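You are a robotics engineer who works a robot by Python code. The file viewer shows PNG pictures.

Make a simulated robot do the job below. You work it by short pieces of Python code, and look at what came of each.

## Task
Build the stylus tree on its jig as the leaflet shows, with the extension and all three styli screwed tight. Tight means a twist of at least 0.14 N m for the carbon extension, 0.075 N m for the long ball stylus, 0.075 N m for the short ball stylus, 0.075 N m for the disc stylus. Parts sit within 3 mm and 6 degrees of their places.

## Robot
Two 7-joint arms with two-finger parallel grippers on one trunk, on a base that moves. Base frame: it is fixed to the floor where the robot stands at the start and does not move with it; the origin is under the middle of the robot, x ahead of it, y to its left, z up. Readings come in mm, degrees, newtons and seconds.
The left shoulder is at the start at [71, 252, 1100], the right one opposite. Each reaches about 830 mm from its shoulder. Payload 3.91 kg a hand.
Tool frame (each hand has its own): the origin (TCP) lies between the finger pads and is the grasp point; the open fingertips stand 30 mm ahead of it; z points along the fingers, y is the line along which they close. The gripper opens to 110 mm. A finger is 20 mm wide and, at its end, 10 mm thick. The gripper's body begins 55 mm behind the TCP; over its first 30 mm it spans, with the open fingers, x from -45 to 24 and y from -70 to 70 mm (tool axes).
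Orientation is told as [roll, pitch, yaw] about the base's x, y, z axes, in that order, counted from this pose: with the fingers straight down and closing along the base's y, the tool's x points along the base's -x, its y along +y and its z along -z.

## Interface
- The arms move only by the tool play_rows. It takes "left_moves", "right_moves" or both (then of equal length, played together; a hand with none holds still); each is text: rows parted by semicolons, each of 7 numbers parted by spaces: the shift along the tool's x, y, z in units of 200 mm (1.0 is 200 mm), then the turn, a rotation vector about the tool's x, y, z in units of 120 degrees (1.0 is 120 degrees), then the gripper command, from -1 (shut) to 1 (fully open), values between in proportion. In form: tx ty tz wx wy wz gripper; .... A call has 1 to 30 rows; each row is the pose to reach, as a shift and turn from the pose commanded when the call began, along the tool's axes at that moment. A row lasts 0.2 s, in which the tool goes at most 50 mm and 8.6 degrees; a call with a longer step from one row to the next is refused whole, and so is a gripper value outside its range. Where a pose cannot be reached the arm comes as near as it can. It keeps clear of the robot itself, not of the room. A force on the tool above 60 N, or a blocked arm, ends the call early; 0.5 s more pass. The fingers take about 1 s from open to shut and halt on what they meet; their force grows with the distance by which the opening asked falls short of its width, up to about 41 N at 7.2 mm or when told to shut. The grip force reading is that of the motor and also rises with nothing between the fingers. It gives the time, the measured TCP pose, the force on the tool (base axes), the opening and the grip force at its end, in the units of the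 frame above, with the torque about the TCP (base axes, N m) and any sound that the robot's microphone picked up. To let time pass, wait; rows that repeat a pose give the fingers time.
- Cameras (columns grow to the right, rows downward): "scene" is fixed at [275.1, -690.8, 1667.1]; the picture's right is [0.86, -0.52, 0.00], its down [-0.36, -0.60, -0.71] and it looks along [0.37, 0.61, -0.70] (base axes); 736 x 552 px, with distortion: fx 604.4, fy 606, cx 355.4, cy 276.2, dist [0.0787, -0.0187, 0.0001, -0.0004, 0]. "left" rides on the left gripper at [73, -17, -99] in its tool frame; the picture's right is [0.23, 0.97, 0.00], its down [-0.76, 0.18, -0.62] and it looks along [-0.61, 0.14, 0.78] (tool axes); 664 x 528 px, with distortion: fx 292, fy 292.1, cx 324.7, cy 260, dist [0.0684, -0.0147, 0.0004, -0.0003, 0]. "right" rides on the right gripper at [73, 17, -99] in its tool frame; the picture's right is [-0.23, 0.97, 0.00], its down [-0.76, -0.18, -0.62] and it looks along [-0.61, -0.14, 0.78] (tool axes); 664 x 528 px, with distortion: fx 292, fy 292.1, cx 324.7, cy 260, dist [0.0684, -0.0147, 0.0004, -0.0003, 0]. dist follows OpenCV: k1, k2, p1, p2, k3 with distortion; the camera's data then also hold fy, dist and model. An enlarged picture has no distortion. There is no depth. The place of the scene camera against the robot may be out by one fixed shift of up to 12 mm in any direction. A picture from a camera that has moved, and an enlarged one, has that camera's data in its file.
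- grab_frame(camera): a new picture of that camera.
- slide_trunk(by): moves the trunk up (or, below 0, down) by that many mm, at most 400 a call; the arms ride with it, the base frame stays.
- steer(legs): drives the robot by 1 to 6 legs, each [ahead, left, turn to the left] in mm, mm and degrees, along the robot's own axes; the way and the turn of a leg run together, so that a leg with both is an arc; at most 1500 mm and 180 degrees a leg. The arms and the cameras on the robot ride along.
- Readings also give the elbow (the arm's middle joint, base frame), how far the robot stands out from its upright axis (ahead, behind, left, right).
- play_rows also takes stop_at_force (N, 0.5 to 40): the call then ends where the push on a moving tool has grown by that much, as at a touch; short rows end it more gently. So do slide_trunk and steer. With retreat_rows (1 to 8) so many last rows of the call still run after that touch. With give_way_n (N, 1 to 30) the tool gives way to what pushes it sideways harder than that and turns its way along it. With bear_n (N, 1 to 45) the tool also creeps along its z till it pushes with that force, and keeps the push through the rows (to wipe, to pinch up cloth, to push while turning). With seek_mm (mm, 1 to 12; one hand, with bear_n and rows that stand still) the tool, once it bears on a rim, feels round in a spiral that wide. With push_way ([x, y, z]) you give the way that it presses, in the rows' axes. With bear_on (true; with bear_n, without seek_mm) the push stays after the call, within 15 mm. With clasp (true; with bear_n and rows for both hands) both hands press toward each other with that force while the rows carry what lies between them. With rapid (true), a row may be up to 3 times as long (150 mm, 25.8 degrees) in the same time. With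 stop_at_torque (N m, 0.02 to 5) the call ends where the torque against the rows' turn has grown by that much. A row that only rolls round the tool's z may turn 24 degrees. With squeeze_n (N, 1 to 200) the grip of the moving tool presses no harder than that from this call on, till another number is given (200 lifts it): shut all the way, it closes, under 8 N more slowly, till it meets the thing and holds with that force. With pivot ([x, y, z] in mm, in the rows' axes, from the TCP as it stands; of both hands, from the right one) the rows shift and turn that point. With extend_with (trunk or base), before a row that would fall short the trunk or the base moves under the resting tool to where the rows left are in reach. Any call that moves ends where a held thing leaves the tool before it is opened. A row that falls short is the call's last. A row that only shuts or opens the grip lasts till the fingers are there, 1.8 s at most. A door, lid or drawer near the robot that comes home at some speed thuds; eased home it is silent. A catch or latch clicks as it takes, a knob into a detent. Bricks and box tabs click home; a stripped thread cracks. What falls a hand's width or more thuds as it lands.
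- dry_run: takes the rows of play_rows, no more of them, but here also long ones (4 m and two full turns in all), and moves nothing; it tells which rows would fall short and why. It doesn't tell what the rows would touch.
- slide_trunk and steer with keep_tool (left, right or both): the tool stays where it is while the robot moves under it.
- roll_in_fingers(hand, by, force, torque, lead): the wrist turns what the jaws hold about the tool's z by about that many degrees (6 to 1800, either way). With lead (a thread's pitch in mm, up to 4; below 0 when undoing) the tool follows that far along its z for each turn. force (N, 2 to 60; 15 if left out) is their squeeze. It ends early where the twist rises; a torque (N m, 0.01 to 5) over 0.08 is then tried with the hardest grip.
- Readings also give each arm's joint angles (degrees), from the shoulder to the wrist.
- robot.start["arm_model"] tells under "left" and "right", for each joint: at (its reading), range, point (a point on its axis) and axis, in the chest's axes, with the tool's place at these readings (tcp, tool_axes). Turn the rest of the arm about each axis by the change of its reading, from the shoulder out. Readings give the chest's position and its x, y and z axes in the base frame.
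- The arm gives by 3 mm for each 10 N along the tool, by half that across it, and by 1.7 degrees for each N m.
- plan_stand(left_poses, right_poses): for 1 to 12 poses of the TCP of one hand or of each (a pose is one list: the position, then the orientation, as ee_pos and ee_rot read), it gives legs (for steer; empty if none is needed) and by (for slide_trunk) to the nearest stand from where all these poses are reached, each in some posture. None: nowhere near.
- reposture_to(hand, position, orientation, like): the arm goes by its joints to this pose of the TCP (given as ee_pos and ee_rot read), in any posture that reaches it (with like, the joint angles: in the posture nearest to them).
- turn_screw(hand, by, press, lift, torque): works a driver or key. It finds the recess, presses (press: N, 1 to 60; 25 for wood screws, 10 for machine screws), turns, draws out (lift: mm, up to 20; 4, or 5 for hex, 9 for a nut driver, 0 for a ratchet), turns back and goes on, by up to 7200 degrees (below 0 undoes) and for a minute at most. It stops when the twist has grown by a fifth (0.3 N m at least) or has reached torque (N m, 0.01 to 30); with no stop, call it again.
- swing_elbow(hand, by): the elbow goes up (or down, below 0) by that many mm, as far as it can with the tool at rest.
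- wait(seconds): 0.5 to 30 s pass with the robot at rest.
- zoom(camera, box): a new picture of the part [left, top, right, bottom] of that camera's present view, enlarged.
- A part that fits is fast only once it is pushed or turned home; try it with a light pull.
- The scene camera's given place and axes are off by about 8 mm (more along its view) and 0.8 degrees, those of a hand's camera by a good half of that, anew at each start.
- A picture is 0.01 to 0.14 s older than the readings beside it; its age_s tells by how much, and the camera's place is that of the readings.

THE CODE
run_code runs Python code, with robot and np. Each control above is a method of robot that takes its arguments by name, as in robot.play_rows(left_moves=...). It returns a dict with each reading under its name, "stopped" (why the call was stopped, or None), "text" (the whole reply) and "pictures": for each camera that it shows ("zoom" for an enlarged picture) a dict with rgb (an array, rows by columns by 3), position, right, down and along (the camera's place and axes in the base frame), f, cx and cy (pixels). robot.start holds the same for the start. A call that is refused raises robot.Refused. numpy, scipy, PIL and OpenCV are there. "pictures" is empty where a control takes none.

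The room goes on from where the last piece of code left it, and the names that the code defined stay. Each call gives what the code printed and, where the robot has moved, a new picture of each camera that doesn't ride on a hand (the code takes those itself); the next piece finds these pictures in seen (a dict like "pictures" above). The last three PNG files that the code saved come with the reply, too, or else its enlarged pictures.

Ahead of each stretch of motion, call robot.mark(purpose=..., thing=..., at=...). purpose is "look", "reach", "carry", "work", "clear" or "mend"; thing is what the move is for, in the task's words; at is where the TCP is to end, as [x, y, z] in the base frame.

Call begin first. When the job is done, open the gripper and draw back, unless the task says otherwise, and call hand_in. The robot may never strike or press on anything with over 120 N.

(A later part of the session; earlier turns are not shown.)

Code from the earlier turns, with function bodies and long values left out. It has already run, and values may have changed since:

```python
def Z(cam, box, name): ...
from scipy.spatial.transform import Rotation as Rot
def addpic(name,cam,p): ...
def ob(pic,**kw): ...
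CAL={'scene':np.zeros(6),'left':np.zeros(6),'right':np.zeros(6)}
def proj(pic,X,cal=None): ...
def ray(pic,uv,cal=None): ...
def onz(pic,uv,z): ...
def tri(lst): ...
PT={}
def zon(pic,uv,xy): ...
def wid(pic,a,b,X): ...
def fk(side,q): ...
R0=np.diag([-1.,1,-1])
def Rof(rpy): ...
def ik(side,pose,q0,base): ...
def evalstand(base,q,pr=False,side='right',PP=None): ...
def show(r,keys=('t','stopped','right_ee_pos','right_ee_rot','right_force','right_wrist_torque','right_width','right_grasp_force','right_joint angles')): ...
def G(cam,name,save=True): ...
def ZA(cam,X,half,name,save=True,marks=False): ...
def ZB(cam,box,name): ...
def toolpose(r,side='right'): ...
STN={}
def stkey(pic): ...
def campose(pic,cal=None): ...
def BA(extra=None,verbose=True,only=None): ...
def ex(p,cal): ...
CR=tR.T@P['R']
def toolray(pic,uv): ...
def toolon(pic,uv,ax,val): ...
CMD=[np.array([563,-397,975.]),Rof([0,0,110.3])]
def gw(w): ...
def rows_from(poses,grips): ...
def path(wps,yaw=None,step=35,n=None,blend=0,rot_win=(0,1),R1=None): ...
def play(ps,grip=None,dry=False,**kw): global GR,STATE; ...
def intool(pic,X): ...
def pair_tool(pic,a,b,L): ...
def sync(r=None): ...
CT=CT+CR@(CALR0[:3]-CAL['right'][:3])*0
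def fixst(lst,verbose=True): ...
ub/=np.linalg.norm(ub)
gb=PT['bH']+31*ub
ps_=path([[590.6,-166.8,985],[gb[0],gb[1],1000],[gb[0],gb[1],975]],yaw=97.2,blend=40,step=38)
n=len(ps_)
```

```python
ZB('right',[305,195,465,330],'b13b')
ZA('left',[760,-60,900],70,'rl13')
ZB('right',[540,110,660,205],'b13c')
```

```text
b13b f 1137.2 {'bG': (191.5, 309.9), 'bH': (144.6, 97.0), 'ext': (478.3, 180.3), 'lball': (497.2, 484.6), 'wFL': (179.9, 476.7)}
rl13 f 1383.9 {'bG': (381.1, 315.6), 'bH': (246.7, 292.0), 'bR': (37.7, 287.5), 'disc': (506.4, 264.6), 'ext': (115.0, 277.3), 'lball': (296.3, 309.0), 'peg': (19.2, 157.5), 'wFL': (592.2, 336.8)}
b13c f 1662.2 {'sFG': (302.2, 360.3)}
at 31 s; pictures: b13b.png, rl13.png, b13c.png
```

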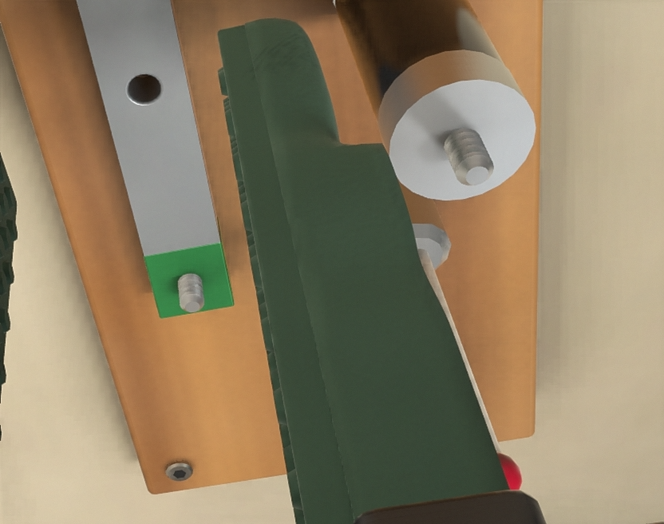

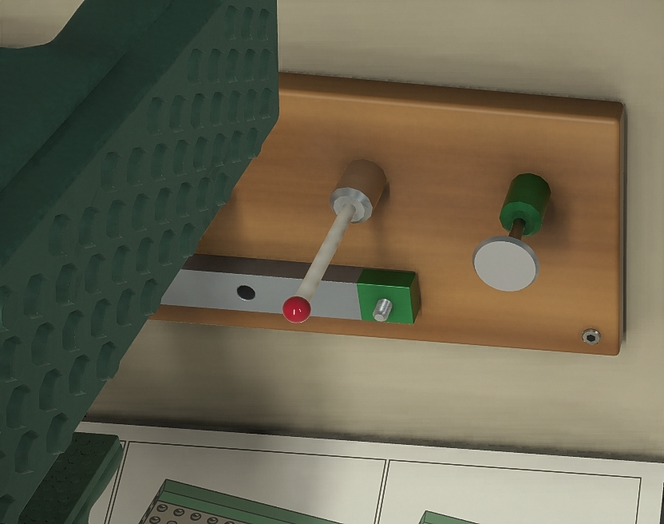

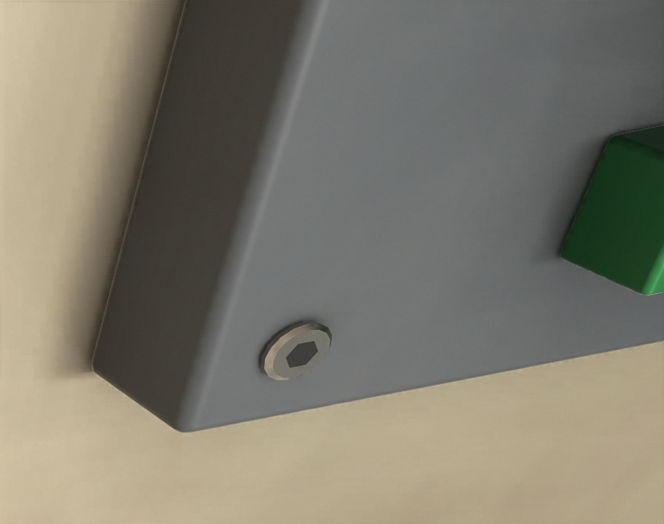

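```python
ob('b13',bH=(214.5,430),bR=(154.5,190.5),ext=(428.5,485.5),peg=(352,135))
ob('b13b',bH=(144,89),bG=(192,304),ext=(477.5,175),wFL=(179,472))
ob('b13c',sFG=(302,355.5))
ob('rl13',bH=(245.5,292.5),bG=(379.5,316),disc=(505,264.5),lball=(296.5,309.5),wFL=(591,338))
ob('jl13',sNG=(581,113),sFG=(641,436.5),sNR=(19.5,50),sFR=(154.5,388.5))
BA(ex,False,['bH','bR','bG','ext','disc','lball','sball','peg','wFL','pinN','pinF','sFG']); print(CAL['right'],STN[stkey('b13')])
for n in ('bH','bR','bG','ext'): print(n,intool('b13',PT[n]))
print('hole d',np.linalg.norm(onz('b13b',(127,89),889.8)-onz('b13b',(161,89),889.8)))
for nm,pic,uv in [('L57','p5',(137,223)),('R57','p5',(472,153)),('Lc','f6',(260,110)),('Rc','f6',(347,91))]: print(nm,toolon(pic,uv,2,21.5))
def tcp_true(pic):
    o,R=campose(pic); c=CAL['right']; Rt=R@(CR@Rot.from_rotvec(np.radians(c[3:])).as_matrix()).T
    return o-Rt@(CT+CR@c[:3]),Rot.from_matrix(Rt@R0).as_euler('xyz',degrees=True)
print(tcp_true('b13'),CMD[0]); print(tcp_true('p10'),tcp_true('p4'))
```

```text
cost 40.24545523644776 207
bG [780.96 -44.51 896.64] [0.75 0.78 2.25] [('rs', 0.7), ('rl', 0.5), ('rr', 0.2), ('b13b', 0.3), ('rl13', 0.3)]
bH [786.9  -92.15 889.41] [0.73 0.75 2.26] [('rs', 0.7), ('rl', 0.8), ('b13', 0.3), ('b13b', 0.4), ('rl13', 0.1)]
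bR [ 795.34 -159.22  896.64] [0.71 0.74 2.25] [('rs', 0.6), ('rr', 1.2), ('f3c', 0.5), ('b13', 0.1)]
disc [729.44  -0.01 923.75] [0.82 0.75 2.27] [('rs', 1.3), ('rl', 0.3), ('rl13', 0.5)]
ext [ 742.99 -108.91  946.97] [0.67 0.69 2.21] [('rs', 0.8), ('rl', 0.7), ('b13', 0.6), ('b13b', 0.2)]
lball [736.41 -54.45 954.53] [0.77 0.72 2.23] [('rs', 0.5), ('rl', 0.4), ('rl13', 0.5)]
peg [ 750.08 -163.71  886.74] [0.66 0.68 2.25] [('rs', 0.7), ('rr', 1.2), ('rs2', 0.9), ('b13', 0.5)]
pinF [ 609.64 -165.74  894.81] [0.51 0.51 2.22] [('js', 0.3), ('jl', 0.5), ('jr', 0.1), ('rr', 0.4), ('j1', 0.1), ('j2', 0.4), ('jl2', 0.3), ('jl5', 0.4), ('jl10', 0.4)]
pinN [ 570.02 -170.73  894.83] [0.47 0.49 2.22] [('js', 0.4), ('jl', 0.1), ('jr', 0.2), ('j1', 0.6), ('j2', 0.2), ('jl2', 0.5), ('jl5', 0.3), ('jl10', 0.2)]
sFG [ 621.76 -104.02  887.12] [0.54 0.55 2.22] [('js', 0.2), ('jr', 0.6), ('rs', 0.8), ('rr', 0.1), ('jl2', 0.2), ('p10', 0.1), ('jl10', 0.3), ('jl5', 0.3), ('b13c', 0.5), ('jl13', 0.1)]
sball [ 788.68 -264.31  929.54] [1.02 0.98 2.3 ] [('rs2', 0.4), ('f3c', 0.1)]
wFL [786.78  27.1  880.74] [0.83 0.86 2.26] [('rs', 0.6), ('rl', 0.2), ('b13b', 0.1), ('rl13', 0.4)]
[-1.36 -2.31 -0.66 -0.32  0.39  0.1 ] [-0.1   0.35  0.32  0.03 -0.04  0.06]
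bH [-32.49  -0.04  83.84]
bR [35.07 -0.34 76.25]
bG [-80.54   0.14  76.87]
ext [-21.43  45.69  26.32]
hole d 6.26858367182149
L57 [ 10.04 -28.33  21.5 ]
R57 [10.43 29.   21.5 ]
Lc [10.   -4.76 21.5 ]
Rc [10.17  5.28 21.5 ]
(array([ 791.  , -124.83,  973.07]), array([ 0.13, -0.31, 96.9 ])) [ 790.91 -122.14  975.  ]
(array([ 588.26, -169.83,  925.56]), array([ 0.08, -0.55, 97.41])) (array([ 563.42, -395.59,  904.74]), array([  0.08,   0.04, 109.99]))
at 31 s; pictures: none, as the robot has not moved
```

```python
CT=CT-np.array([0,0.3,0])
tt,_=tcp_true('b13'); ub=(PT['bR']-PT['bG']); ub/=np.linalg.norm(ub)
tgt=PT['bH']+32.5*ub+[0,0,14.7]; d=tgt-tt; print(d)
robot.mark(purpose='reach',thing='cross bar of the stylus tree',at=[float(v) for v in CMD[0]+d])
p1=CMD[0]+d
r=play(path([p1+[0,0,8]],R1=Rof([-0.1,0.3,97.4]),step=22))
r=play(path([p1],n=3),stop_at_force=4)
if r['stopped']: sync()
ZB('right',[170,0,480,246],'b14')
```

```text
[  0.23   0.47 -68.96]
{'t': 32.1, 'stopped': None, 'right_ee_pos': [791.1, -123.1, 914.6], 'right_ee_rot': [0.0, -0.3, 97.2], 'right_force': [0.0, -0.1, 0.4], 'right_wrist_torque': [0.02, 0.0, -0.02], 'right_width': 28.9, 'right_grasp_force': 0.1, 'right_joint angles': [116.0, 14.8, -80.9, 57.8, 82.8, -94.7, -54.8]}
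cmd [ 791.14 -121.67  914.04] ["right joints allow a turn about the tool's z of: [230.0, -110.0]"]
{'t': 33.1, 'stopped': None, 'right_ee_pos': [790.5, -122.0, 904.6], 'right_ee_rot': [0.0, -0.3, 97.2], 'right_force': [-0.8, -0.4, -1.4], 'right_wrist_torque': [0.0, 0.0, -0.02], 'right_width': 28.9, 'right_grasp_force': 0.0, 'right_joint angles': [116.6, 14.9, -83.7, 58.0, 84.6, -92.8, -54.5]}
cmd [ 791.14 -121.67  906.04] ["right joints allow a turn about the tool's z of: [230.0, -110.0]"]
b14 f 636.4 {'bR': (285.8, 347.3), 'peg': (542.2, 274.2)}
at 33 s; pictures: scene, b14.png
```

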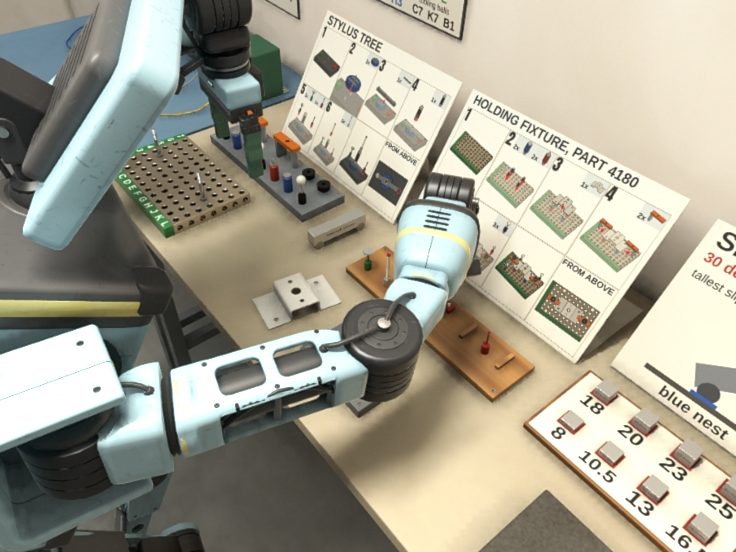

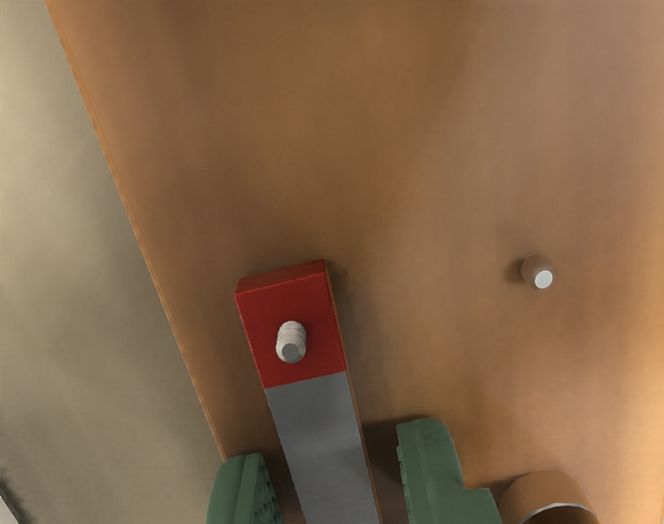

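```python
fixst([('b14','bR',(290,352)),('b14','peg',(543.5,280))]); print(tcp_true('b14'),intool('b14',PT['bH']),intool('b14',PT['bR']))
r=play([tuple(CMD)],-1)
ZB('right',[200,130,480,352],'b15')
ZB('right',[280,270,390,357],'b15h')
```

```text
station [ 0.5  -1.1   0.51 -0.01 -0.01  0.01] res [-0.22  0.18  0.16 -0.24]
(array([ 790.16, -124.37,  904.85]), array([ 0.09, -0.21, 96.93])) [-32.32  -0.67  15.56] [35.25 -0.94  8.08]
{'t': 33.7, 'stopped': None, 'right_ee_pos': [790.5, -122.0, 904.7], 'right_ee_rot': [0.0, -0.2, 97.7], 'right_force': [0.3, 0.0, -0.5], 'right_wrist_torque': [0.01, 0.0, 0.02], 'right_width': 14.9, 'right_grasp_force': 40.5, 'right_joint angles': [116.6, 14.9, -83.6, 57.9, 84.6, -92.8, -55.0]}
cmd [ 791.14 -121.67  906.04] ["right joints allow a turn about the tool's z of: [230.0, -110.0]"]
b15 f 695.7 {'bG': (363.5, 502.8), 'bH': (328.1, 353.0), 'bR': (249.8, 80.9), 'ext': (639.9, 518.9), 'peg': (524.8, 4.8)}
b15h f 1767.8 {'bG': (439.3, 440.9), 'bH': (349.1, 60.2)}
at 34 s; pictures: scene, b15.png, b15h.png
```

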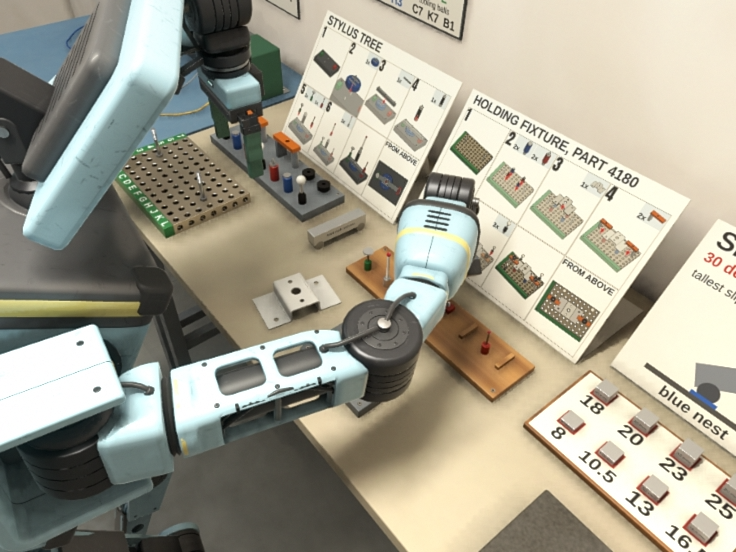

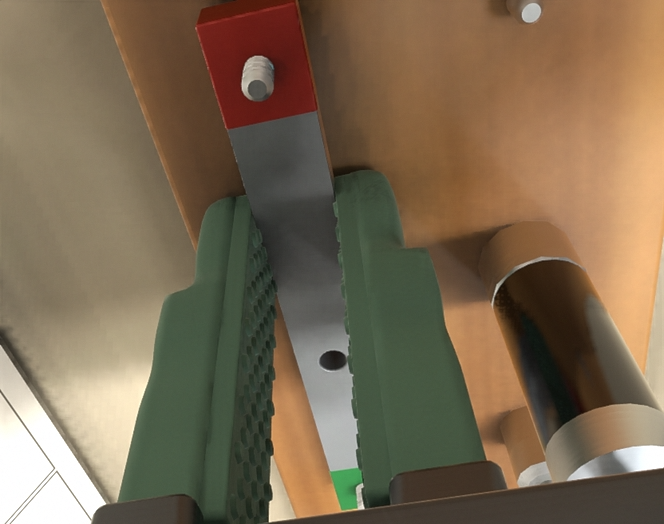

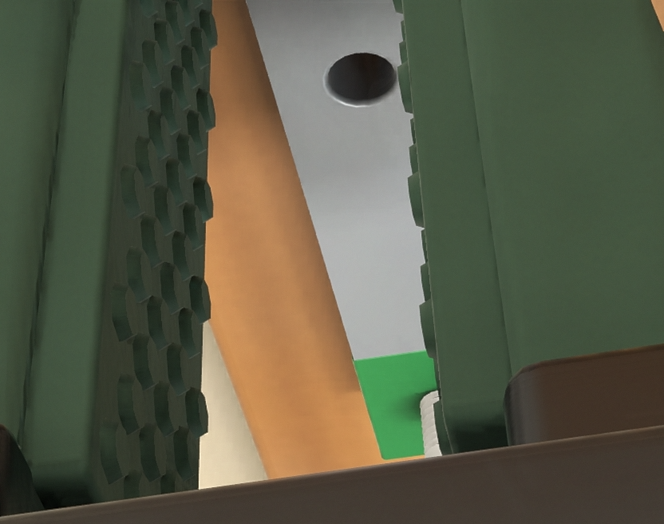

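```python
robot.mark(purpose='carry',thing='cross bar onto the stud of the blue plate',at=[594.5,-199,924])
p0=CMD[0].copy()
ps_=path([[p0[0],p0[1],1003],[594.5,-199.2,1000],[594.5,-199.2,950]],R1=Rof([0,0.3,97.3]),blend=22,step=26)
print(len(ps_)); r=play(ps_)
if r['stopped']: sync()
ZB('right',[200,130,480,352],'b16')
ZB('right',[170,0,450,222],'j16')
ZA('left',[590,-175,900],90,'jl16')
```

```text
20
{'t': 38.1, 'stopped': None, 'right_ee_pos': [594.4, -199.8, 949.6], 'right_ee_rot': [0.2, 0.3, 97.2], 'right_force': [-0.3, -0.2, -0.4], 'right_wrist_torque': [-0.03, 0.01, -0.03], 'right_width': 14.8, 'right_grasp_force': 40.4, 'right_joint angles': [119.3, 47.1, -82.1, 117.2, 93.3, -97.1, -26.9]}
cmd [ 594.5 -199.2  950. ] ["right joints allow a turn about the tool's z of: [200.0, -140.0]"]
b16 f 695.7 {'pinF': (258.9, 278.8), 'pinN': (404.1, 250.8), 'sFG': (248.7, 414.3), 'sFR': (85.5, 8.0), 'sNG': (486.3, 375.2), 'h10F': (262.2, 318.4), 'h10N': (421.1, 287.3)}
j16 f 703.5 {'sFR': (152.1, 306.1), 'sNR': (519.6, 213.8)}
jl16 f 1106.2 {'pinF': (380.8, 330.6), 'pinN': (340.0, 191.0), 'sFG': (588.3, 403.5), 'sFR': (182.7, 363.6), 'sNG': (537.9, 133.7), 'sNR': (70.0, 80.9), 'h10F': (343.0, 339.6), 'h10N': (295.9, 193.2)}
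at 38 s; pictures: scene, b16.png, j16.png, jl16.png
```

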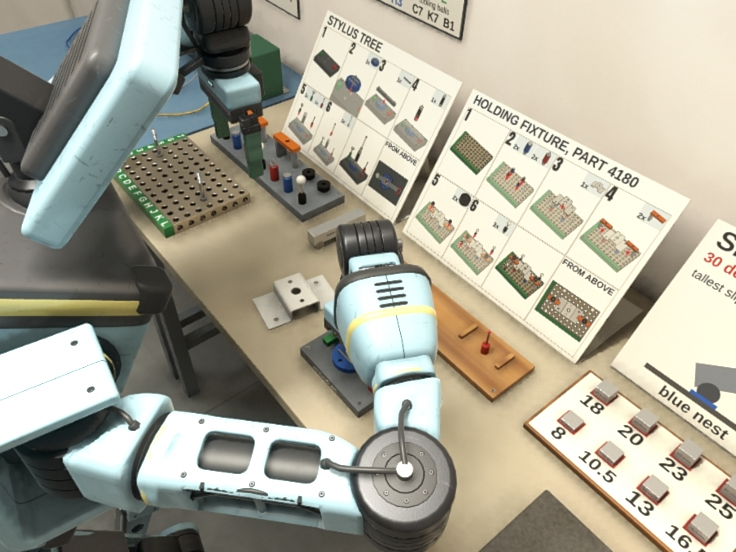

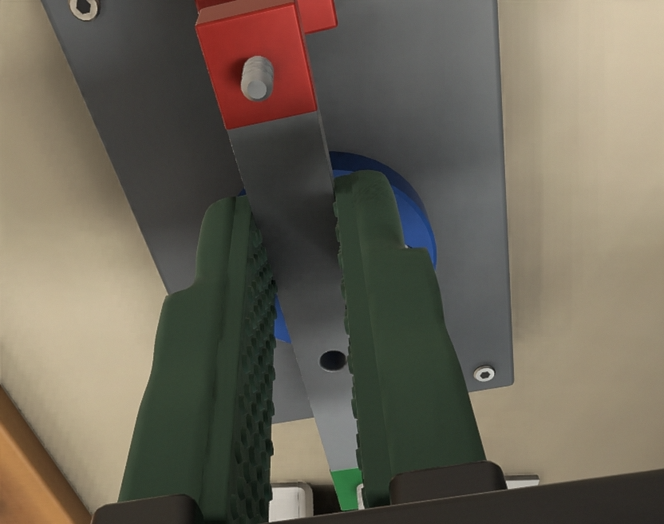

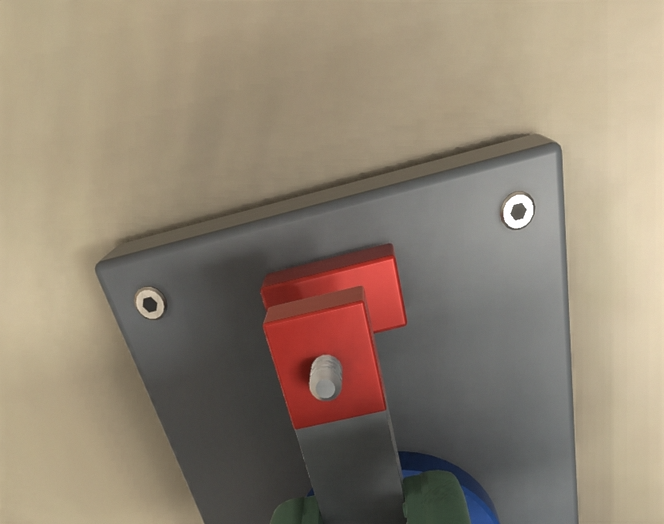

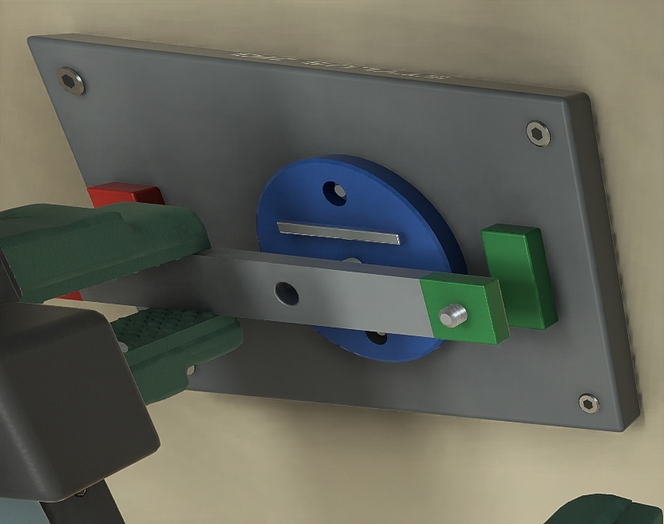

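```python
fixst([('b16','sNG',(484.5,373.5)),('j16','sFR',(149.5,304)),('j16','sNR',(518.5,211))])
fixst([('jl16','sNG',(538,133.5)),('jl16','sFG',(588.5,403)),('jl16','sNR',(69.5,81)),('jl16','pinN',(340,191))])
H=tri([('b16',(332.5,360.5)),('jl16',(287,293))]); print('hole',H,proj('b16',H),proj('jl16',H),intool('b16',H))
hN=onz('jl13',(337.5,185),898.2);hF=onz('jl13',(386.5,353.5),898.2); PC=(hN+hF)/2; print(hN,hF,PC,np.degrees(np.arctan2(*(hF-hN)[1::-1])))
Gs=onz('jl16',(446,319),H[2]+7.2); Rs=onz('b16',(257.5,88.5),H[2]+7.2); print(Gs,Rs,np.linalg.norm(Gs-Rs),np.degrees(np.arctan2((Rs-Gs)[0],-(Rs-Gs)[1])))
print(tcp_true('b16'),zon('jl13',(323,285),PC))
```

```text
station [-0.28  0.42  0.02  0.03  0.02  0.02] res [ 0.56  0.37  0.29 -0.37 -0.58  0.15]
station [-0.23 -0.2  -0.17  0.01  0.01 -0.03] res [-0.16 -0.   -0.14  0.36  0.29 -0.22 -0.04 -0.15]
hole [ 590.6  -168.85  933.4 ] [333.25 360.2 ] [287.2 293.7] [-32.2   -0.36  15.97]
[ 570.22 -170.42  898.2 ] [ 609.95 -165.58  898.2 ] [ 590.08 -168.    898.2 ] 6.942256667532169
[ 585.1  -121.45  940.6 ] [ 598.45 -235.71  940.6 ] 115.03768132478672 6.6667067615113025
(array([ 594.21, -200.82,  949.42]), array([ 0.34,  0.09, 96.93])) (np.float64(915.9176146804136), np.float64(0.5494348476026006))
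at 38 s; pictures: none, as the robot has not moved
```

```python
p0=CMD[0].copy()
r=play(path([p0+[-0.4,0.7,-3],p0+[-0.4,0.7,-26.5]],R1=Rof([-0.1,0.3,97.5]),n=12),stop_at_force=6)
ZB('right',[200,130,480,352],'b17')
ZB('right',[170,0,450,222],'j17')
ZA('left',[590,-175,900],90,'jl17')
```

```text
{'t': 41.0, 'stopped': "stopped in row 12 (right hand): the force on the tool changed by as much as was asked; the commanded pose now lies on the row's line, as far along as the tool got", 'right_ee_pos': [594.1, -197.9, 927.3], 'right_ee_rot': [0.0, 0.1, 97.7], 'right_force': [-0.7, 0.4, -0.2], 'right_wrist_torque': [-0.03, 0.0, 0.02], 'right_width': 14.8, 'right_grasp_force': 40.5, 'right_joint angles': [116.6, 47.3, -83.1, 117.8, 90.2, -95.0, -27.4]}
cmd [ 594.1 -198.5  923.5] ["right joints allow a turn about the tool's z of: [200.0, -140.0]", "stopped in row 12 (right hand): the force on the tool changed by as much as was asked; the commanded pose now lies on the row's line, as far along as the tool got"]
b17 f 695.7 {'pinF': (255.3, 325.9), 'pinN': (416.7, 298.0), 'sFG': (243.5, 462.2), 'sFR': (60.0, 29.7), 'sNG': (502.0, 424.5), 'h10F': (258.4, 375.3), 'h10N': (436.8, 344.3)}
j17 f 703.5 {'sFR': (126.2, 328.0), 'sNR': (547.6, 228.4)}
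jl17 f 1098.8 {'pinF': (379.2, 330.4), 'pinN': (338.8, 191.6), 'sFG': (585.5, 403.0), 'sFR': (182.4, 363.1), 'sNG': (535.4, 134.7), 'sNR': (70.4, 82.0), 'h10F': (341.7, 339.3), 'h10N': (294.9, 193.6)}
at 41 s; pictures: scene, b17.png, j17.png, jl17.png
```

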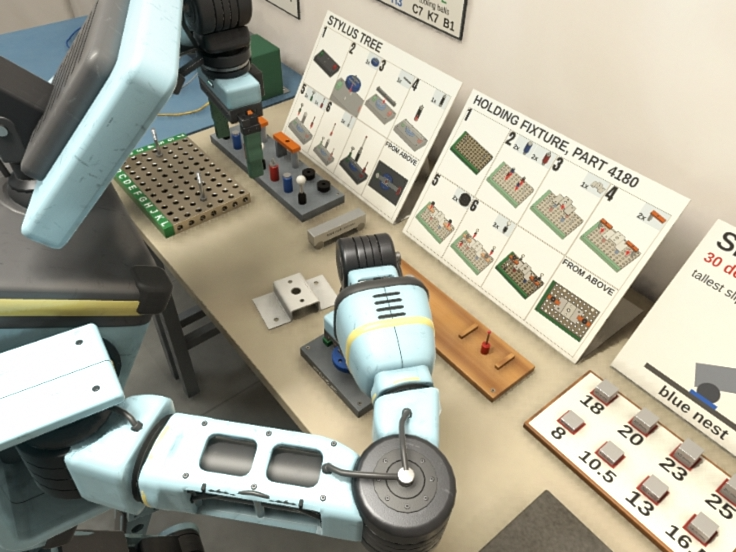

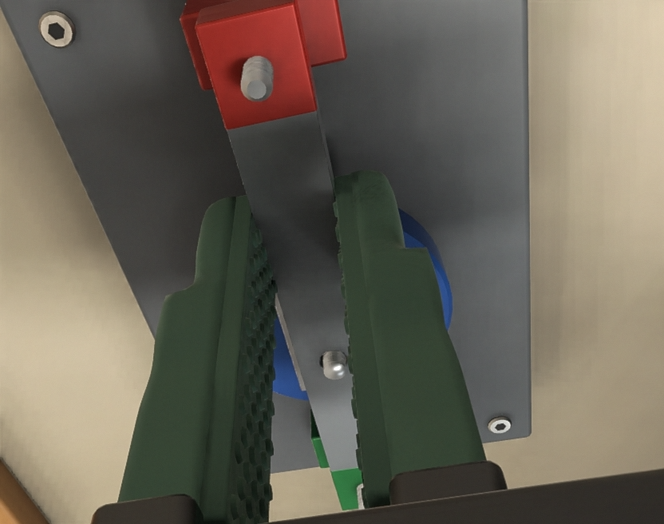

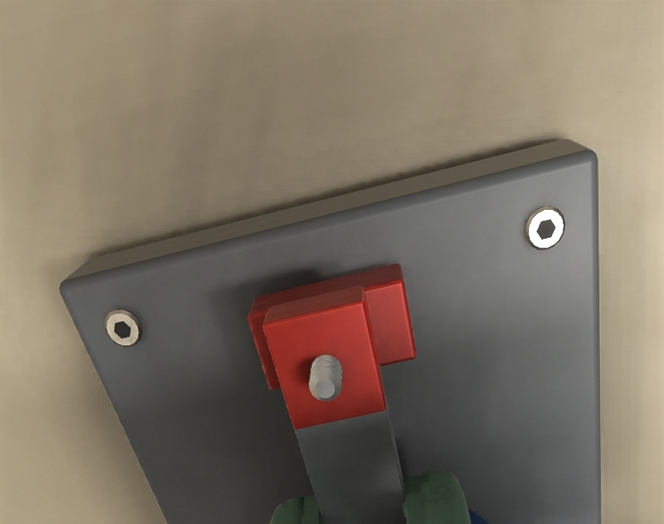

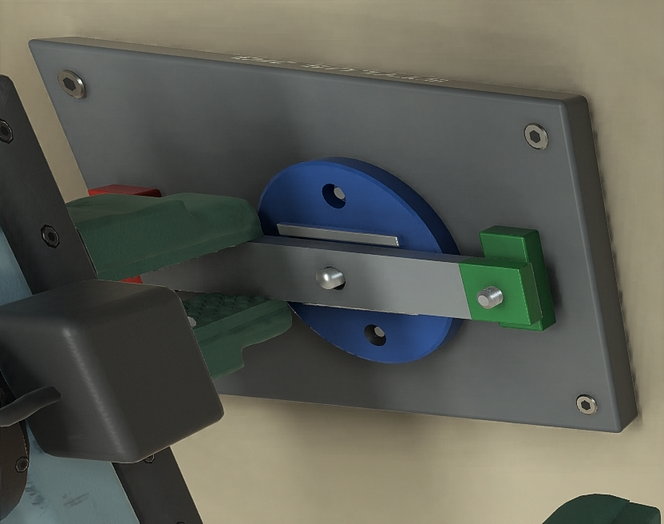

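```python
fixst([('b17','sNG',(499.5,426)),('j17','sFR',(122.5,329.5)),('j17','sNR',(546,229))])
fixst([('jl17','sNG',(536,136)),('jl17','sFG',(586,405)),('jl17','sNR',(70.5,84.5)),('jl17','pinN',(339,193.5)),('jl17','pinF',(379.5,333))])
print(tcp_true('b17'))
def fromtool(pic,x):
    t,e=tcp_true(pic); return t+Rof(e)@np.array(x,float)
H=fromtool('b17',[-32.2,-0.36,15.97]); print(H,PC)
Gs=onz('jl17',(484,300),H[2]+7.2); Rs=onz('b17',(257.5,88.5),H[2]+7.2); print(Gs,Rs,np.linalg.norm(Gs-Rs),np.degrees(np.arctan2((Rs-Gs)[0],-(Rs-Gs)[1])))
ex_=np.array([np.cos(np.radians(7.1)),np.sin(np.radians(7.1)),0]); ey_=np.array([-ex_[1],ex_[0],0])
def jf(X): return np.round([(X-PC)@ex_,(X-PC)@ey_,X[2]],2)
print('holes',jf(onz('jl17',(333.5,195.5),898.2)),jf(onz('jl17',(374,335.5),898.2)))
print('rails',[jf(onz('jl13',uv,901.7)) for uv in [(268.5,221),(271,231),(410,234),(412,245.5),(296,305),(299,315.5),(433,318),(436,328)]])
print('bar top L',[jf(onz('jl17',uv,H[2])) for uv in [(265,245),(459,263),(471,319.5),(300,302),(517,269),(529,325)]])
print('bar top R',[jf(onz('b17',uv,H[2])) for uv in [(227.5,129),(317,111),(331,471)]],jf(Gs),jf(Rs),jf(H))
ZA('left',[590,-165,905],55,'jl17b')
```

```text
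station [-0.44 -0.02 -0.62  0.02  0.02  0.04] res [ 0.91  0.05  0.11 -0.48 -0.6   0.37]
station [-0.14 -0.31 -0.57  0.01  0.02 -0.04] res [-0.24  0.66  0.   -0.13  0.03 -0.24  0.06  0.16  0.11 -0.6 ]
(array([ 594.25, -199.73,  926.49]), array([ 0.05, -0.1 , 97.43]))
[ 590.42 -167.73  910.57] [ 590.08 -168.    898.2 ]
[ 584.21 -120.3   917.77] [ 598.82 -234.63  917.77] 115.26299685066124 7.2814510194214
holes [-20.24  -0.06 898.2 ] [ 19.82  -0.27 898.2 ]
rails [array([-10.71, -17.96, 901.7 ]), array([ -8.43, -18.16, 901.7 ]), array([-11.23,  16.95, 901.7 ]), array([ -8.56,  16.67, 901.7 ]), array([  8.93, -17.93, 901.7 ]), array([ 11.5 , -18.05, 901.7 ]), array([  8.62,  17.05, 901.7 ]), array([ 11.07,  17.14, 901.7 ])]
bar top L [array([ -7.18, -17.54, 910.57]), array([ -7.9 ,  39.46, 910.57]), array([  8.17,  38.97, 910.57]), array([  8.22, -12.63, 910.57]), array([ -7.95,  56.64, 910.57]), array([  8.02,  56.69, 910.57])]
bar top R [array([  8.35, -58.57, 910.57]), array([ -7.62, -58.42, 910.57]), array([  8.19,  39.26, 910.57])] [  0.07  48.06 917.77] [  0.43 -67.2  917.77] [  0.37   0.23 910.57]
jl17b f 1788.6 {'pinF': (371.3, 356.4), 'pinN': (305.3, 130.5), 'sFR': (50.8, 409.9), 'sNG': (625.5, 37.7), 'h10F': (310.2, 371.0), 'h10N': (233.9, 134.0)}
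at 41 s; pictures: jl17b.png
```

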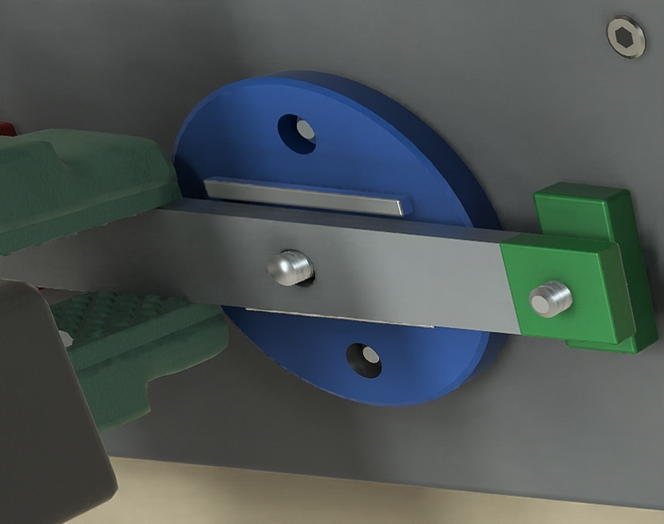

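```python
CMD[0][2]=926.8
robot.mark(purpose='work',thing='cross bar pressed home between the rails',at=[593.6,-198.6,923.5])
p0=CMD[0].copy()
r=play(path([p0+[-0.55,-0.15,-0.3],p0+[-0.55,-0.15,-3.6]],n=6),stop_at_force=8)
ZB('right',[200,130,480,352],'b18')
ZB('right',[170,0,450,222],'j18')
ZA('left',[590,-165,905],55,'jl18')
```

```text
{'t': 42.3, 'stopped': None, 'right_ee_pos': [594.2, -199.8, 923.6], 'right_ee_rot': [-0.1, 0.0, 97.7], 'right_force': [-0.1, 0.2, 0.7], 'right_wrist_torque': [0.06, 0.01, 0.02], 'right_width': 14.8, 'right_grasp_force': 41.2, 'right_joint angles': [116.2, 47.5, -83.2, 118.1, 89.8, -94.7, -27.4]}
cmd [ 593.55 -198.65  923.2 ] ["right joints allow a turn about the tool's z of: [200.0, -140.0]"]
b18 f 695.7 {'pinF': (247.2, 340.1), 'pinN': (410.1, 312.3), 'sFG': (236.6, 474.5), 'sFR': (46.9, 43.4), 'sNG': (497.2, 437.0), 'h10F': (249.6, 391.6), 'h10N': (429.9, 360.8)}
j18 f 703.5 {'sFR': (113.0, 341.9), 'sNR': (540.3, 242.3)}
jl18 f 1788.6 {'pinF': (371.8, 355.4), 'pinN': (306.0, 129.9), 'sFR': (51.6, 408.7), 'sNG': (625.8, 37.5), 'h10F': (310.9, 370.1), 'h10N': (234.8, 133.4)}
at 42 s; pictures: scene, b18.png, j18.png, jl18.png
```

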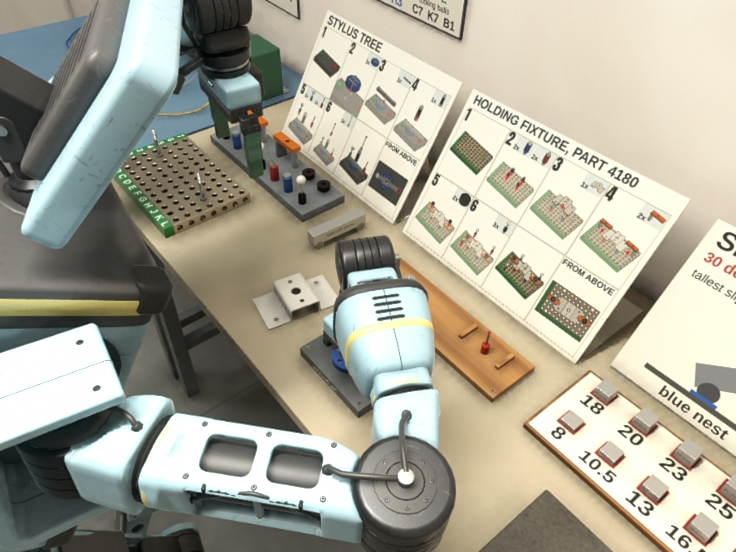

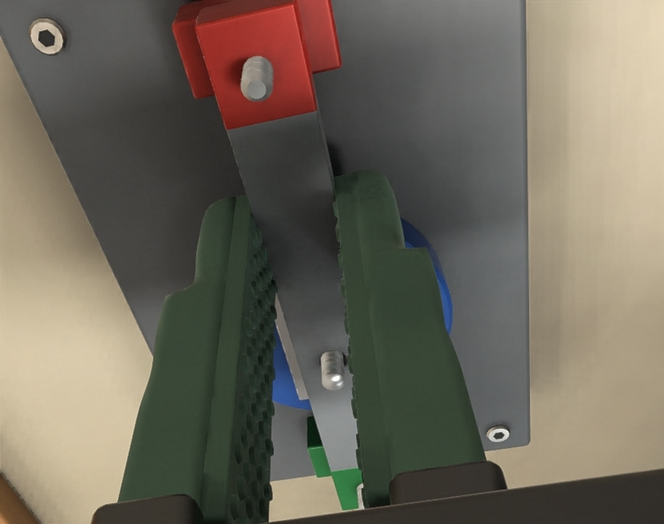

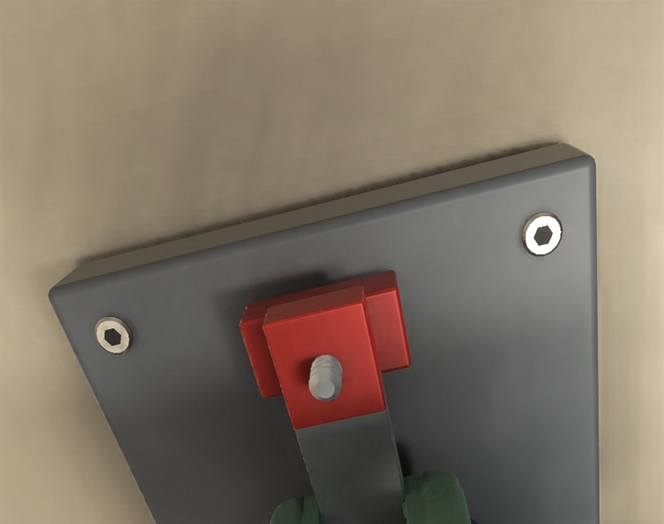

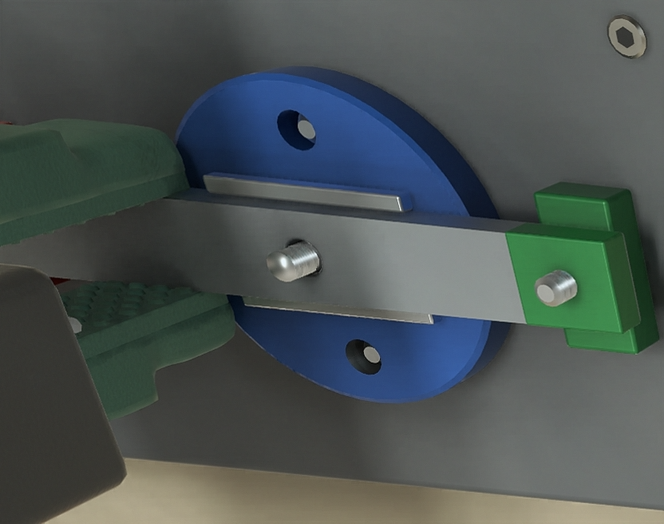

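```python
fixst([('b18','sNG',(498,434.5)),('j18','sFR',(113,336)),('j18','sNR',(543.5,234))]); print(fromtool('b18',[-32.2,-0.36,15.97]),tcp_true('b18'))
assert fromtool('b18',[-32.2,-0.36,15.97])[2]<909
robot.mark(purpose='clear',thing='cross bar',at=[594,-199,960])
r=play([tuple(CMD)],gw(36))
robot.mark(purpose='reach',thing='carbon extension',at=[743.5,-106.5,918.5])
p0=CMD[0].copy()
r=play(path([[p0[0],p0[1],975],[743.5,-106.5,1000],[743.5,-106.5,932]],R1=Rof([-0.1,0.3,97.3]),blend=28,step=36))
ZB('right',[200,110,480,352],'e19')
ZB('right',[170,0,450,222],'e19b')
ZA('left',[590,-175,900],80,'jl19')
```

```text
station [ 0.41  1.13 -0.11  0.02  0.01  0.01] res [ 0.79 -0.1  -0.13 -0.6  -0.38  0.7 ]
[ 589.35 -167.86  907.49] (array([ 593.23, -199.87,  923.37]), array([ 0.11, -0.16, 97.49]))
{'t': 42.9, 'stopped': None, 'right_ee_pos': [593.1, -199.9, 923.3], 'right_ee_rot': [0.2, 0.2, 97.8], 'right_force': [0.2, 0.9, -0.1], 'right_wrist_torque': [0.01, 0.01, -0.01], 'right_width': 36.0, 'right_grasp_force': 0.0, 'right_joint angles': [116.3, 47.4, -83.3, 117.9, 90.0, -95.0, -27.3]}
cmd [ 593.55 -198.65  923.2 ] ["right joints allow a turn about the tool's z of: [200.0, -140.0]"]
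{'t': 45.6, 'stopped': None, 'right_ee_pos': [743.6, -107.0, 932.0], 'right_ee_rot': [0.1, 0.1, 97.2], 'right_force': [-0.2, 1.1, -0.7], 'right_wrist_torque': [0.01, 0.04, 0.04], 'right_width': 36.0, 'right_grasp_force': 0.1, 'right_joint angles': [118.6, 19.7, -84.6, 73.6, 87.7, -94.7, -43.4]}
cmd [ 743.5 -106.5  932. ] ["right joints allow a turn about the tool's z of: [210.0, -120.0]"]
e19 f 639.8 {'bG': (200.5, 414.3), 'bH': (146.2, 273.2), 'bR': (9.2, 11.8), 'ext': (308.7, 357.9), 'wFL': (226.6, 510.4)}
e19b f 703.5 {'bR': (46.2, 264.6), 'peg': (301.2, 195.5)}
jl19 f 1234.3 {'pinF': (384.9, 338.9), 'pinN': (339.7, 183.2), 'sFG': (616.2, 420.4), 'sFR': (164.2, 375.6), 'sNG': (560.2, 119.5), 'sNR': (38.8, 60.3), 'h10F': (342.9, 348.9), 'h10N': (290.6, 185.6)}
at 46 s; pictures: scene, e19.png, e19b.png, jl19.png
```

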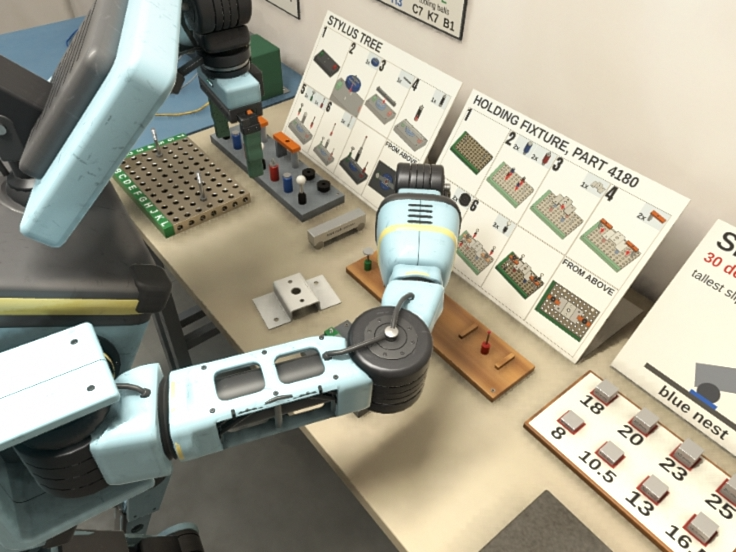

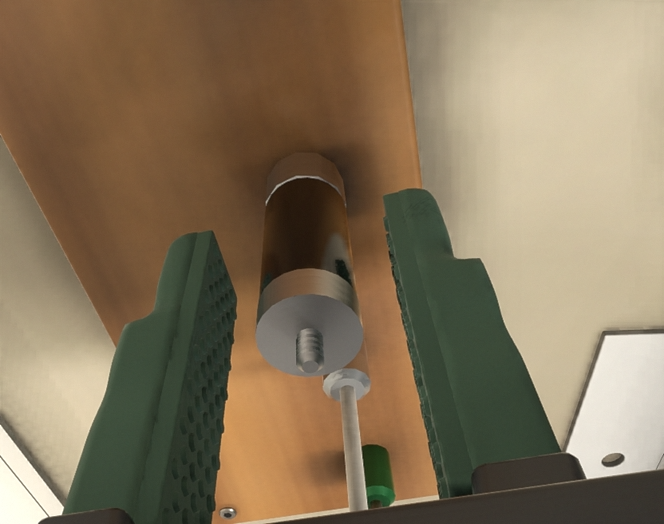

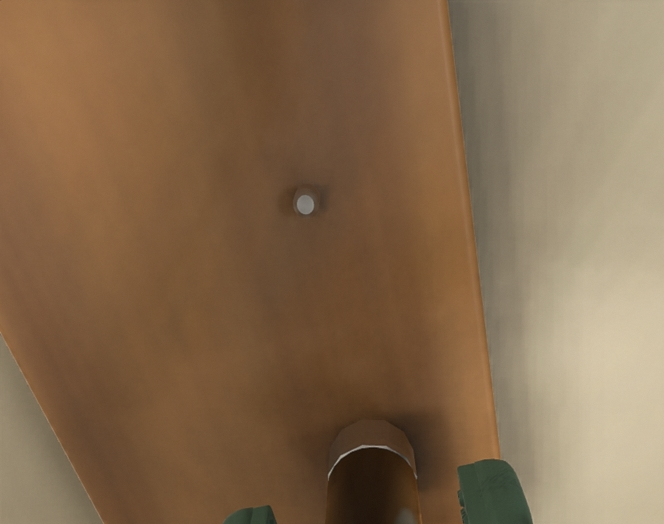

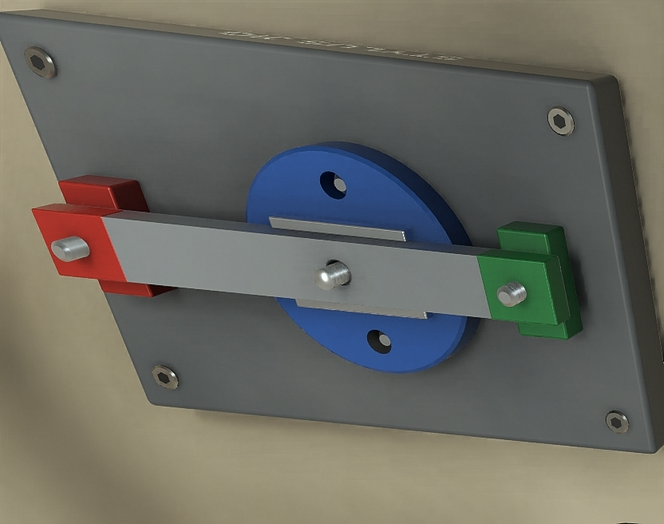

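```python
fixst([('e19','ext',(310.5,367)),('e19','wFL',(228,514)),('e19b','peg',(305.5,204.5))])
tt,e=tcp_true('e19'); print(tt,e,intool('e19',PT['ext']))
d=np.r_[PT['ext'][:2],918]-tt; print(d)
assert np.abs(d[:2]).max()<3
r=play(path([CMD[0]+d],n=4))
ZB('right',[200,110,480,352],'e20')
ZB('right',[170,0,450,222],'e20b')
```

```text
station [ 0.29 -1.34 -0.83 -0.01 -0.06  0.04] res [ 0.92 -0.37 -0.18  0.16 -0.9   0.14]
[ 743.35 -108.99  931.33] [ 0.12  0.   96.92] [ -0.12   0.38 -15.63]
[ -0.36   0.08 -13.33]
{'t': 46.7, 'stopped': None, 'right_ee_pos': [742.9, -106.4, 919.6], 'right_ee_rot': [0.1, 0.1, 97.2], 'right_force': [-0.1, -0.4, 0.9], 'right_wrist_torque': [0.01, -0.02, -0.02], 'right_width': 36.0, 'right_grasp_force': 0.0, 'right_joint angles': [117.3, 19.8, -84.9, 74.0, 86.7, -93.7, -43.3]}
cmd [ 743.14 -106.42  918.67] ["right joints allow a turn about the tool's z of: [210.0, -120.0]"]
e20 f 639.8 {'bG': (187.9, 448.4), 'bH': (128.1, 302.4), 'ext': (298.5, 413.1)}
e20b f 703.5 {'bR': (3.2, 281.1), 'peg': (284.3, 205.1)}
at 47 s; pictures: scene, e20.png, e20b.png
```

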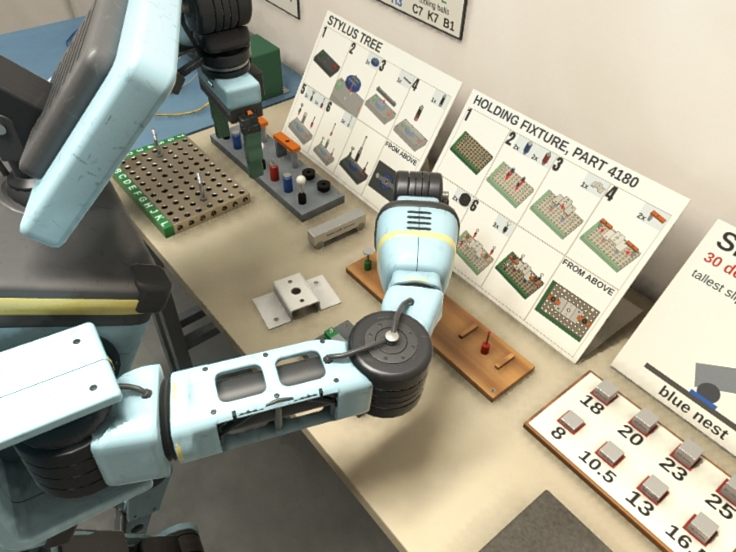

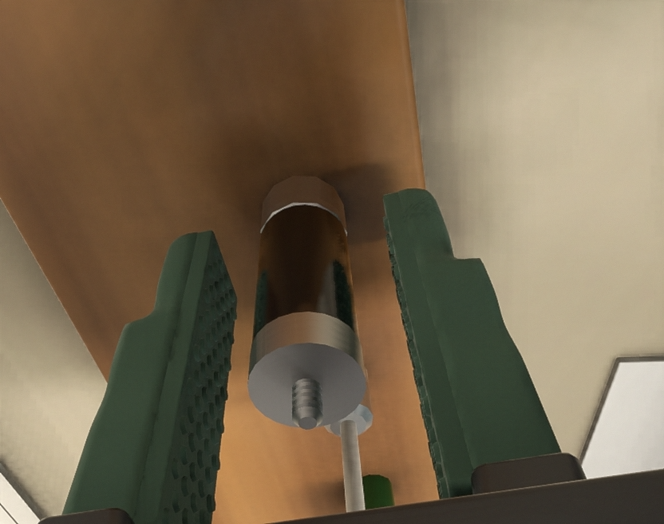

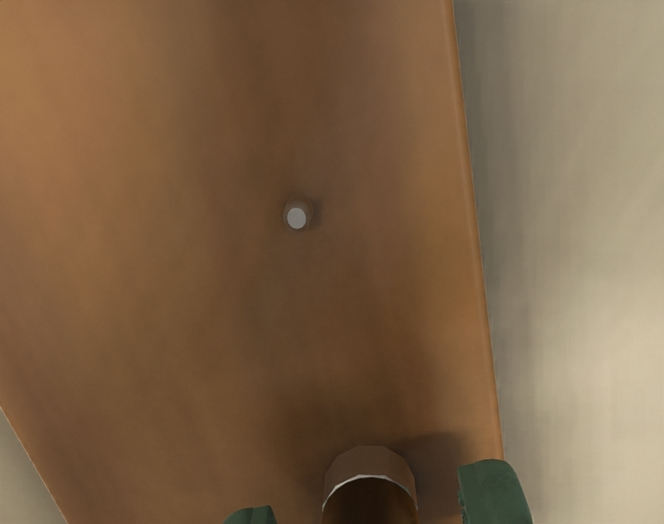

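```python
fixst([('e20','ext',(307,423.5)),('e20b','peg',(296,218))]); print(tcp_true('e20'),intool('e20',PT['ext']))
assert np.abs(intool('e20',PT['ext'])[:2]).max()<0.9
r=play([tuple(CMD)],-1)
ZB('right',[200,110,480,352],'e21')
robot.mark(purpose='carry',thing='carbon extension onto the centre stud',at=[589.8,-166.8,953])
p0=CMD[0].copy()
r=play(path([p0+[0,0,11]],n=4),stop_at_force=12)
assert r['stopped'] is None
r=play(path([p0+[0,0,55],[589.8,-166.8,975],[589.8,-166.8,961.5]],blend=25,step=26))
if r['stopped']: sync()
ZB('right',[200,110,480,352],'e22')
ZB('right',[170,0,450,222],'j22')
ZA('left',[590,-165,905],55,'jl22')
```

```text
station [ 1.29 -1.87 -0.52 -0.03 -0.08  0.05] res [ 0.98 -0.21 -1.15  0.05]
(array([ 742.54, -108.68,  917.79]), array([ 0.13,  0.04, 97.  ])) [  0.31  -0.35 -29.18]
{'t': 47.5, 'stopped': None, 'right_ee_pos': [743.0, -106.4, 919.6], 'right_ee_rot': [0.1, 0.1, 97.2], 'right_force': [0.0, 0.2, 0.9], 'right_wrist_torque': [0.03, 0.0, -0.02], 'right_width': 18.9, 'right_grasp_force': 40.5, 'right_joint angles': [117.3, 19.8, -84.9, 74.0, 86.7, -93.6, -43.2]}
cmd [ 743.14 -106.42  918.67] ["right joints allow a turn about the tool's z of: [210.0, -120.0]"]
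e21 f 639.8 {'bG': (188.1, 448.6), 'bH': (128.1, 302.6), 'ext': (298.7, 413.6)}
{'t': 48.6, 'stopped': None, 'right_ee_pos': [742.6, -106.0, 930.0], 'right_ee_rot': [0.1, 0.1, 97.2], 'right_force': [0.1, -0.1, -1.5], 'right_wrist_torque': [-0.05, -0.02, 0.0], 'right_width': 18.9, 'right_grasp_force': 41.1, 'right_joint angles': [118.1, 19.8, -84.3, 74.1, 87.2, -94.7, -43.1]}
cmd [ 743.14 -106.42  929.67] ["right joints allow a turn about the tool's z of: [210.0, -120.0]"]
{'t': 51.6, 'stopped': None, 'right_ee_pos': [591.1, -168.6, 962.9], 'right_ee_rot': [0.1, 0.1, 97.2], 'right_force': [1.3, -0.2, -0.7], 'right_wrist_torque': [0.02, -0.05, 0.01], 'right_width': 18.9, 'right_grasp_force': 40.8, 'right_joint angles': [119.9, 42.1, -81.0, 116.7, 94.4, -98.2, -22.3]}
cmd [ 589.8 -166.8  961.5] ["right joints allow a turn about the tool's z of: [190.0, -150.0]"]
e22 f 639.8 {'pinF': (233.6, 183.6), 'pinN': (373.1, 153.5), 'sFG': (229.9, 335.8), 'sNG': (456.4, 294.8), 'h10F': (233.7, 211.3), 'h10N': (387.0, 177.2)}
j22 f 703.5 {'pinF': (293.0, 453.6), 'pinN': (446.4, 420.5), 'sFR': (98.3, 129.7), 'sNR': (487.0, 18.2), 'h10F': (293.1, 484.0), 'h10N': (461.6, 446.6)}
jl22 f 1808.5 {'pinF': (372.1, 357.5), 'pinN': (305.5, 129.0), 'sFR': (48.0, 411.4), 'sNG': (629.2, 35.4), 'h10F': (310.3, 372.2), 'h10N': (233.3, 132.4)}
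at 52 s; pictures: scene, e22.png, j22.png, jl22.png
```

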